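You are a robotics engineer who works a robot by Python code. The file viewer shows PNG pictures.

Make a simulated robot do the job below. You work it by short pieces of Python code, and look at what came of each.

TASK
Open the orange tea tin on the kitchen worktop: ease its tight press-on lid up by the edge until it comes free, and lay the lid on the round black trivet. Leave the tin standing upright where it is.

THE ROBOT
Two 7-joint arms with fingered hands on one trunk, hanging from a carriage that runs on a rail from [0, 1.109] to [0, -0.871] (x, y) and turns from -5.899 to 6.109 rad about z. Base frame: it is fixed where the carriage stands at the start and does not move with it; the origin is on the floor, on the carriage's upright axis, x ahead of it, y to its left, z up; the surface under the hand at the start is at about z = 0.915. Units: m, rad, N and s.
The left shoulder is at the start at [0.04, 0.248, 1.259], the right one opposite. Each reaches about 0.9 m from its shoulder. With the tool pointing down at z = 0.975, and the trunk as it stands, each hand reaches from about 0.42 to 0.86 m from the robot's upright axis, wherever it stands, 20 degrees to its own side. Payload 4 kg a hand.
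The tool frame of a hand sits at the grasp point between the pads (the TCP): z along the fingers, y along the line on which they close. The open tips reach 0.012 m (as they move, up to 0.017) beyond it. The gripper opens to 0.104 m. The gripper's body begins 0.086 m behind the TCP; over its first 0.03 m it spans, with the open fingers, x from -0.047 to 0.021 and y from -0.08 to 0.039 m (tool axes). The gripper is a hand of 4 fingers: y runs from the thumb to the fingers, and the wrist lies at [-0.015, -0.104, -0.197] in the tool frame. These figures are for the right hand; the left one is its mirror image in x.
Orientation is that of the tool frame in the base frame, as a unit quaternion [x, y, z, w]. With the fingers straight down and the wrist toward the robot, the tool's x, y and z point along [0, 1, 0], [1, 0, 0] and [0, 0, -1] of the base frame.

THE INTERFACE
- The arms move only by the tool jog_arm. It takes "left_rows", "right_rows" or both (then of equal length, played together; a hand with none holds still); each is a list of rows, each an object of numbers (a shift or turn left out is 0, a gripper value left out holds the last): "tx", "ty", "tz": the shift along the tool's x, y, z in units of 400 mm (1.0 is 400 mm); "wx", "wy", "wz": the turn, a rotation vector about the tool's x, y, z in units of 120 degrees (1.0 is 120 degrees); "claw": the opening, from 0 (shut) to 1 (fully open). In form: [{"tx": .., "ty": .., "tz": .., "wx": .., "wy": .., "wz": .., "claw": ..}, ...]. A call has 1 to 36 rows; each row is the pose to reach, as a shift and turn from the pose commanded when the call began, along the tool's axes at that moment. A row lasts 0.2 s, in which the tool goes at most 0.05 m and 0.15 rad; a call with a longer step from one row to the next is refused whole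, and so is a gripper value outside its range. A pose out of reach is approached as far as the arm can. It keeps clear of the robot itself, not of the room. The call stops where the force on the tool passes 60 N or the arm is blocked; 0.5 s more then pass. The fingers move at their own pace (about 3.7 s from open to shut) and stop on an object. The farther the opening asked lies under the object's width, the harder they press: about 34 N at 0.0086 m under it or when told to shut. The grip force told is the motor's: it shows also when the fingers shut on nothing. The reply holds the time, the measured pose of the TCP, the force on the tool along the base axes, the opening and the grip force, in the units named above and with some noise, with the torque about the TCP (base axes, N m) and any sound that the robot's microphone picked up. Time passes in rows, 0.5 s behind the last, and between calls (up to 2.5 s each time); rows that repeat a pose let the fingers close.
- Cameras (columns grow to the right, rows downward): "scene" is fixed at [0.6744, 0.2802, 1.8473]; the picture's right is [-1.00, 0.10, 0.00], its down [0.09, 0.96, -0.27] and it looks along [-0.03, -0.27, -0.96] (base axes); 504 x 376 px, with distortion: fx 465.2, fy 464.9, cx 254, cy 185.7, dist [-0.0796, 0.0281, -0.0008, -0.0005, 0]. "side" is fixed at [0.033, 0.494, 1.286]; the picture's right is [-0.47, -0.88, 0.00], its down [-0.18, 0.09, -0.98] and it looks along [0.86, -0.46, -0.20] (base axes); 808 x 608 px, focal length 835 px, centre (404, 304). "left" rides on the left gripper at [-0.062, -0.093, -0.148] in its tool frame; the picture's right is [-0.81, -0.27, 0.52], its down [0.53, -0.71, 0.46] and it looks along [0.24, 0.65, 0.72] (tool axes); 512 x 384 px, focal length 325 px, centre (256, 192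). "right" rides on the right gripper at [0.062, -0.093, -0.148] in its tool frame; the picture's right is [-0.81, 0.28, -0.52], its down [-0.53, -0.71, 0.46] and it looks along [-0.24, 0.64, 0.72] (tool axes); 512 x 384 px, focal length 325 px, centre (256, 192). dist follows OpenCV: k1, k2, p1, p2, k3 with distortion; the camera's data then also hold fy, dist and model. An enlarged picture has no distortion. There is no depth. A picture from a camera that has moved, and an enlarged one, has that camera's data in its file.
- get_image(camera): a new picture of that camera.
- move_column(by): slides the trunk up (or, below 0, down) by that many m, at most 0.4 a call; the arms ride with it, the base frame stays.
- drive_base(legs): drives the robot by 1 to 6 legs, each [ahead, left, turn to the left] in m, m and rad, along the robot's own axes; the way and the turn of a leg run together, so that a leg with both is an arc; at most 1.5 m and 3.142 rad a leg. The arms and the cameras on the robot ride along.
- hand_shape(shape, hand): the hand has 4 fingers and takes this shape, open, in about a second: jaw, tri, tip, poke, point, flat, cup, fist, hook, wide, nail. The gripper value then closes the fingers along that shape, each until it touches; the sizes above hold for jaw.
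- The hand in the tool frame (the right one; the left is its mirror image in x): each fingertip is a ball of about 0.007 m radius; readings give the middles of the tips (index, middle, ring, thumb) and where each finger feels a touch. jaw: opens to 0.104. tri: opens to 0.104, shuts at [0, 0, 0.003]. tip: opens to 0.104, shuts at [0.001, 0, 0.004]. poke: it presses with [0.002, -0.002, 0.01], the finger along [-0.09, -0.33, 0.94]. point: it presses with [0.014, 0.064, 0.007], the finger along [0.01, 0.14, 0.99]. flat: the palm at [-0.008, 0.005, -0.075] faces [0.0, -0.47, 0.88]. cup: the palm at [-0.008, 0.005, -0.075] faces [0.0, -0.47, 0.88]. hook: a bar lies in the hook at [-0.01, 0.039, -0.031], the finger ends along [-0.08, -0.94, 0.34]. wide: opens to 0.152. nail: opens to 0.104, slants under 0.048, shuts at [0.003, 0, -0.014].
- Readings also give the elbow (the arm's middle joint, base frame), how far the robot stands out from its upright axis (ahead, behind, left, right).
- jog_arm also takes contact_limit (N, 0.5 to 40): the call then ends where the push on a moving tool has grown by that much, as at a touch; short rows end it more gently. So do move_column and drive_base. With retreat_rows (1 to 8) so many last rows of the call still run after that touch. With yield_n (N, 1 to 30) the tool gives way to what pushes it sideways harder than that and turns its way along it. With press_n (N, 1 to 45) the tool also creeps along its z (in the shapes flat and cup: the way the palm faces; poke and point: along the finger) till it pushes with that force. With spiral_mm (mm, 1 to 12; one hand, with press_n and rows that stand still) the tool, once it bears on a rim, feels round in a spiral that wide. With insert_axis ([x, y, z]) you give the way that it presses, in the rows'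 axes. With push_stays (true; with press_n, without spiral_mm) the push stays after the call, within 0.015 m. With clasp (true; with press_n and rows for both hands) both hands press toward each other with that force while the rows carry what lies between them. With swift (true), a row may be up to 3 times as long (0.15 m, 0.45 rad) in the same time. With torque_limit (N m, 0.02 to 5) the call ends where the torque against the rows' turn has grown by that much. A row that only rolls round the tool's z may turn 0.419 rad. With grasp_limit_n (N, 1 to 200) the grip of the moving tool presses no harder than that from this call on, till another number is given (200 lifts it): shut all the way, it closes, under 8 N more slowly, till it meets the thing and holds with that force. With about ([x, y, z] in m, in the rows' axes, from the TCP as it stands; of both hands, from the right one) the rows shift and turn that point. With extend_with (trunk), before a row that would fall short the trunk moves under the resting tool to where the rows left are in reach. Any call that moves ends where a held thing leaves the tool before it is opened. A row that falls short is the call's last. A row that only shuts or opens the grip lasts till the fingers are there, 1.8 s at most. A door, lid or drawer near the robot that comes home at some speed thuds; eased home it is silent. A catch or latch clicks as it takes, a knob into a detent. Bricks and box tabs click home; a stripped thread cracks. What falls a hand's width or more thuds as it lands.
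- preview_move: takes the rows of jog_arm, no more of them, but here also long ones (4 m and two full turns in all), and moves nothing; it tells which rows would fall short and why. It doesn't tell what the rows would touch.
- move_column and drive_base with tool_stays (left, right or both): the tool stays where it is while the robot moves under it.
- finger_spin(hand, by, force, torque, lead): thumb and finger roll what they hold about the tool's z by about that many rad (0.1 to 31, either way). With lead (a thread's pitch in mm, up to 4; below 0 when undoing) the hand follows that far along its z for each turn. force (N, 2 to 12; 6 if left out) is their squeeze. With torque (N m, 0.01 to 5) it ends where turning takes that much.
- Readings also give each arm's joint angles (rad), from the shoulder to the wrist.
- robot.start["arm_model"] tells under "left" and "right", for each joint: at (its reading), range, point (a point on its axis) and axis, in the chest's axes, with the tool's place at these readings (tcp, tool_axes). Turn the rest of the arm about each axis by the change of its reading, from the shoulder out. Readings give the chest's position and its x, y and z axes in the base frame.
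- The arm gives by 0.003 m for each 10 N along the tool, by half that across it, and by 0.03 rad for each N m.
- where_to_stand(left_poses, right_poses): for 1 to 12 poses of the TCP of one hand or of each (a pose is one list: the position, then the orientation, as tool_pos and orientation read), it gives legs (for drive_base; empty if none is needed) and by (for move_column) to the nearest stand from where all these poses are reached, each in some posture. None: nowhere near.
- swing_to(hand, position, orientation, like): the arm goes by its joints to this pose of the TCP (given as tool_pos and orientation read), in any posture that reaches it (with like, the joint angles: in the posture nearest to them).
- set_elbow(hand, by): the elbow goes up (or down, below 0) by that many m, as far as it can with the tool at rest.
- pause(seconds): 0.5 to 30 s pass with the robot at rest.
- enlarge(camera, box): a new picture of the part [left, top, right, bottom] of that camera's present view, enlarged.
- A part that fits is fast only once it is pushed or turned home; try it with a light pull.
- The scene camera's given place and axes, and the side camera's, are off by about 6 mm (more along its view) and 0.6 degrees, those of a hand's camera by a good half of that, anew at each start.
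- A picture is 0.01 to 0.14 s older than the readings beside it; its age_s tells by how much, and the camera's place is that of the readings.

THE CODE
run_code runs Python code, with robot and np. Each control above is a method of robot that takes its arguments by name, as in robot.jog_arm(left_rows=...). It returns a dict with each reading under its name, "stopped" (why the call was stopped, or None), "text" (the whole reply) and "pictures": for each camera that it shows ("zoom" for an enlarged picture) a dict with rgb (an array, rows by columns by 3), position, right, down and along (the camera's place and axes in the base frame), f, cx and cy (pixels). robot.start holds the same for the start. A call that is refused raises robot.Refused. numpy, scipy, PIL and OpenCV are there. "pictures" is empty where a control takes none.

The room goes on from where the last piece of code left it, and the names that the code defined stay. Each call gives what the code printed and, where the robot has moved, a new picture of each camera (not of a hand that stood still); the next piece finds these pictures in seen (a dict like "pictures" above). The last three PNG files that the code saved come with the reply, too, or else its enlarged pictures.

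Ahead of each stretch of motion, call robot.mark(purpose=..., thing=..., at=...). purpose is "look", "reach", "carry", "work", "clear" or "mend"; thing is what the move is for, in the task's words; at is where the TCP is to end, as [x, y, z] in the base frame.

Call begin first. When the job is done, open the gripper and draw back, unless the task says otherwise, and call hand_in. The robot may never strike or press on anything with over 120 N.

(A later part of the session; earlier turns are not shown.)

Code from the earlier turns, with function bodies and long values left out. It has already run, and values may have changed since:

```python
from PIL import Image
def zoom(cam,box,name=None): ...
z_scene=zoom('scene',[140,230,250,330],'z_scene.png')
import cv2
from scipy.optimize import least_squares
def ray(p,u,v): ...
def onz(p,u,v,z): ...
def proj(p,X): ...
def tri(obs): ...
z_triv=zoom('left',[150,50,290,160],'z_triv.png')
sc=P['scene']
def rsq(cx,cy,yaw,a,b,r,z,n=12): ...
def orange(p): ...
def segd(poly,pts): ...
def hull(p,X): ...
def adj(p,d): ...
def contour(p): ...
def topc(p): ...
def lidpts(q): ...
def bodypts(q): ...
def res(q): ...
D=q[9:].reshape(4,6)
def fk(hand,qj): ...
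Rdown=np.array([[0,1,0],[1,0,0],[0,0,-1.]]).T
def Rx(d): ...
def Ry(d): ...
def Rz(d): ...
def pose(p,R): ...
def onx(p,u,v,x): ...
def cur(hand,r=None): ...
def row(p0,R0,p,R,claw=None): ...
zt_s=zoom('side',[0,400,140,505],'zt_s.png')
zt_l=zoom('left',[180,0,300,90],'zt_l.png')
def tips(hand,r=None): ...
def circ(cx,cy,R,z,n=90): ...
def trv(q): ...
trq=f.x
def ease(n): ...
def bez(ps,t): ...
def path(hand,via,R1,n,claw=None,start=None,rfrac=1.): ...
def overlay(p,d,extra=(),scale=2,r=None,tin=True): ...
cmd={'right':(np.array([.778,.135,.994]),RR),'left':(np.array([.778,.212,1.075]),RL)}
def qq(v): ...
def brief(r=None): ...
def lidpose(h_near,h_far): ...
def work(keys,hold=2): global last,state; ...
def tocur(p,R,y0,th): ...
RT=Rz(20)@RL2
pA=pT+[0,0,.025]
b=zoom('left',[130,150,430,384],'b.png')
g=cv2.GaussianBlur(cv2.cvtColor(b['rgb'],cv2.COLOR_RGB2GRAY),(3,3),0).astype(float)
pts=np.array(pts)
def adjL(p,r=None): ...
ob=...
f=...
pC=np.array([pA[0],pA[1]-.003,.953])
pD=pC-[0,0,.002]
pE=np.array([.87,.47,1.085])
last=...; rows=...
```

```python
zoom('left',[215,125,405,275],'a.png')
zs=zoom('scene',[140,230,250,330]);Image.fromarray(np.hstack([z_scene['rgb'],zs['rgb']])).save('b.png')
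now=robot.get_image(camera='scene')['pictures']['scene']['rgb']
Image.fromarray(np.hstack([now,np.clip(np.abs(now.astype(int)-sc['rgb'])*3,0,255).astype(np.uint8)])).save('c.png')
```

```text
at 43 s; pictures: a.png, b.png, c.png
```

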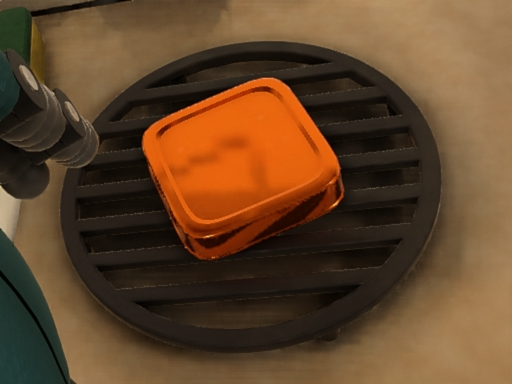

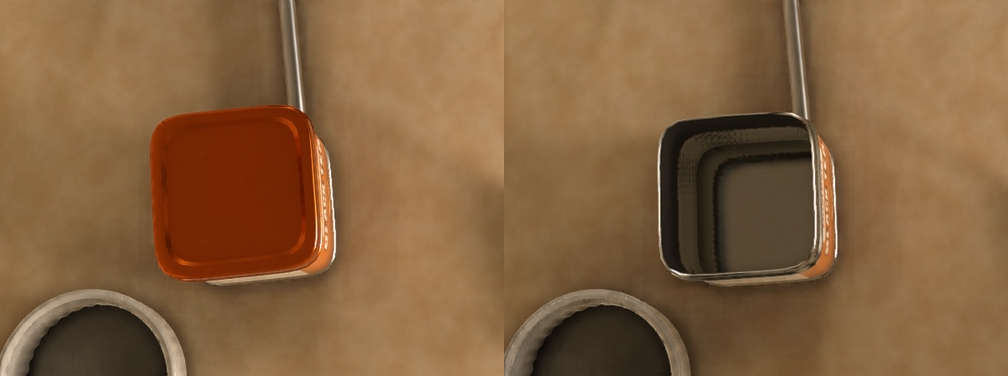

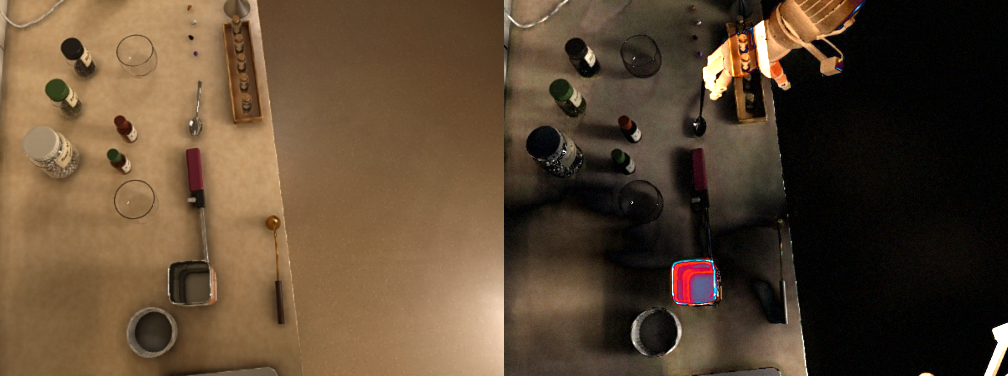

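Request:
hand_in()

```text
Handed in.
```

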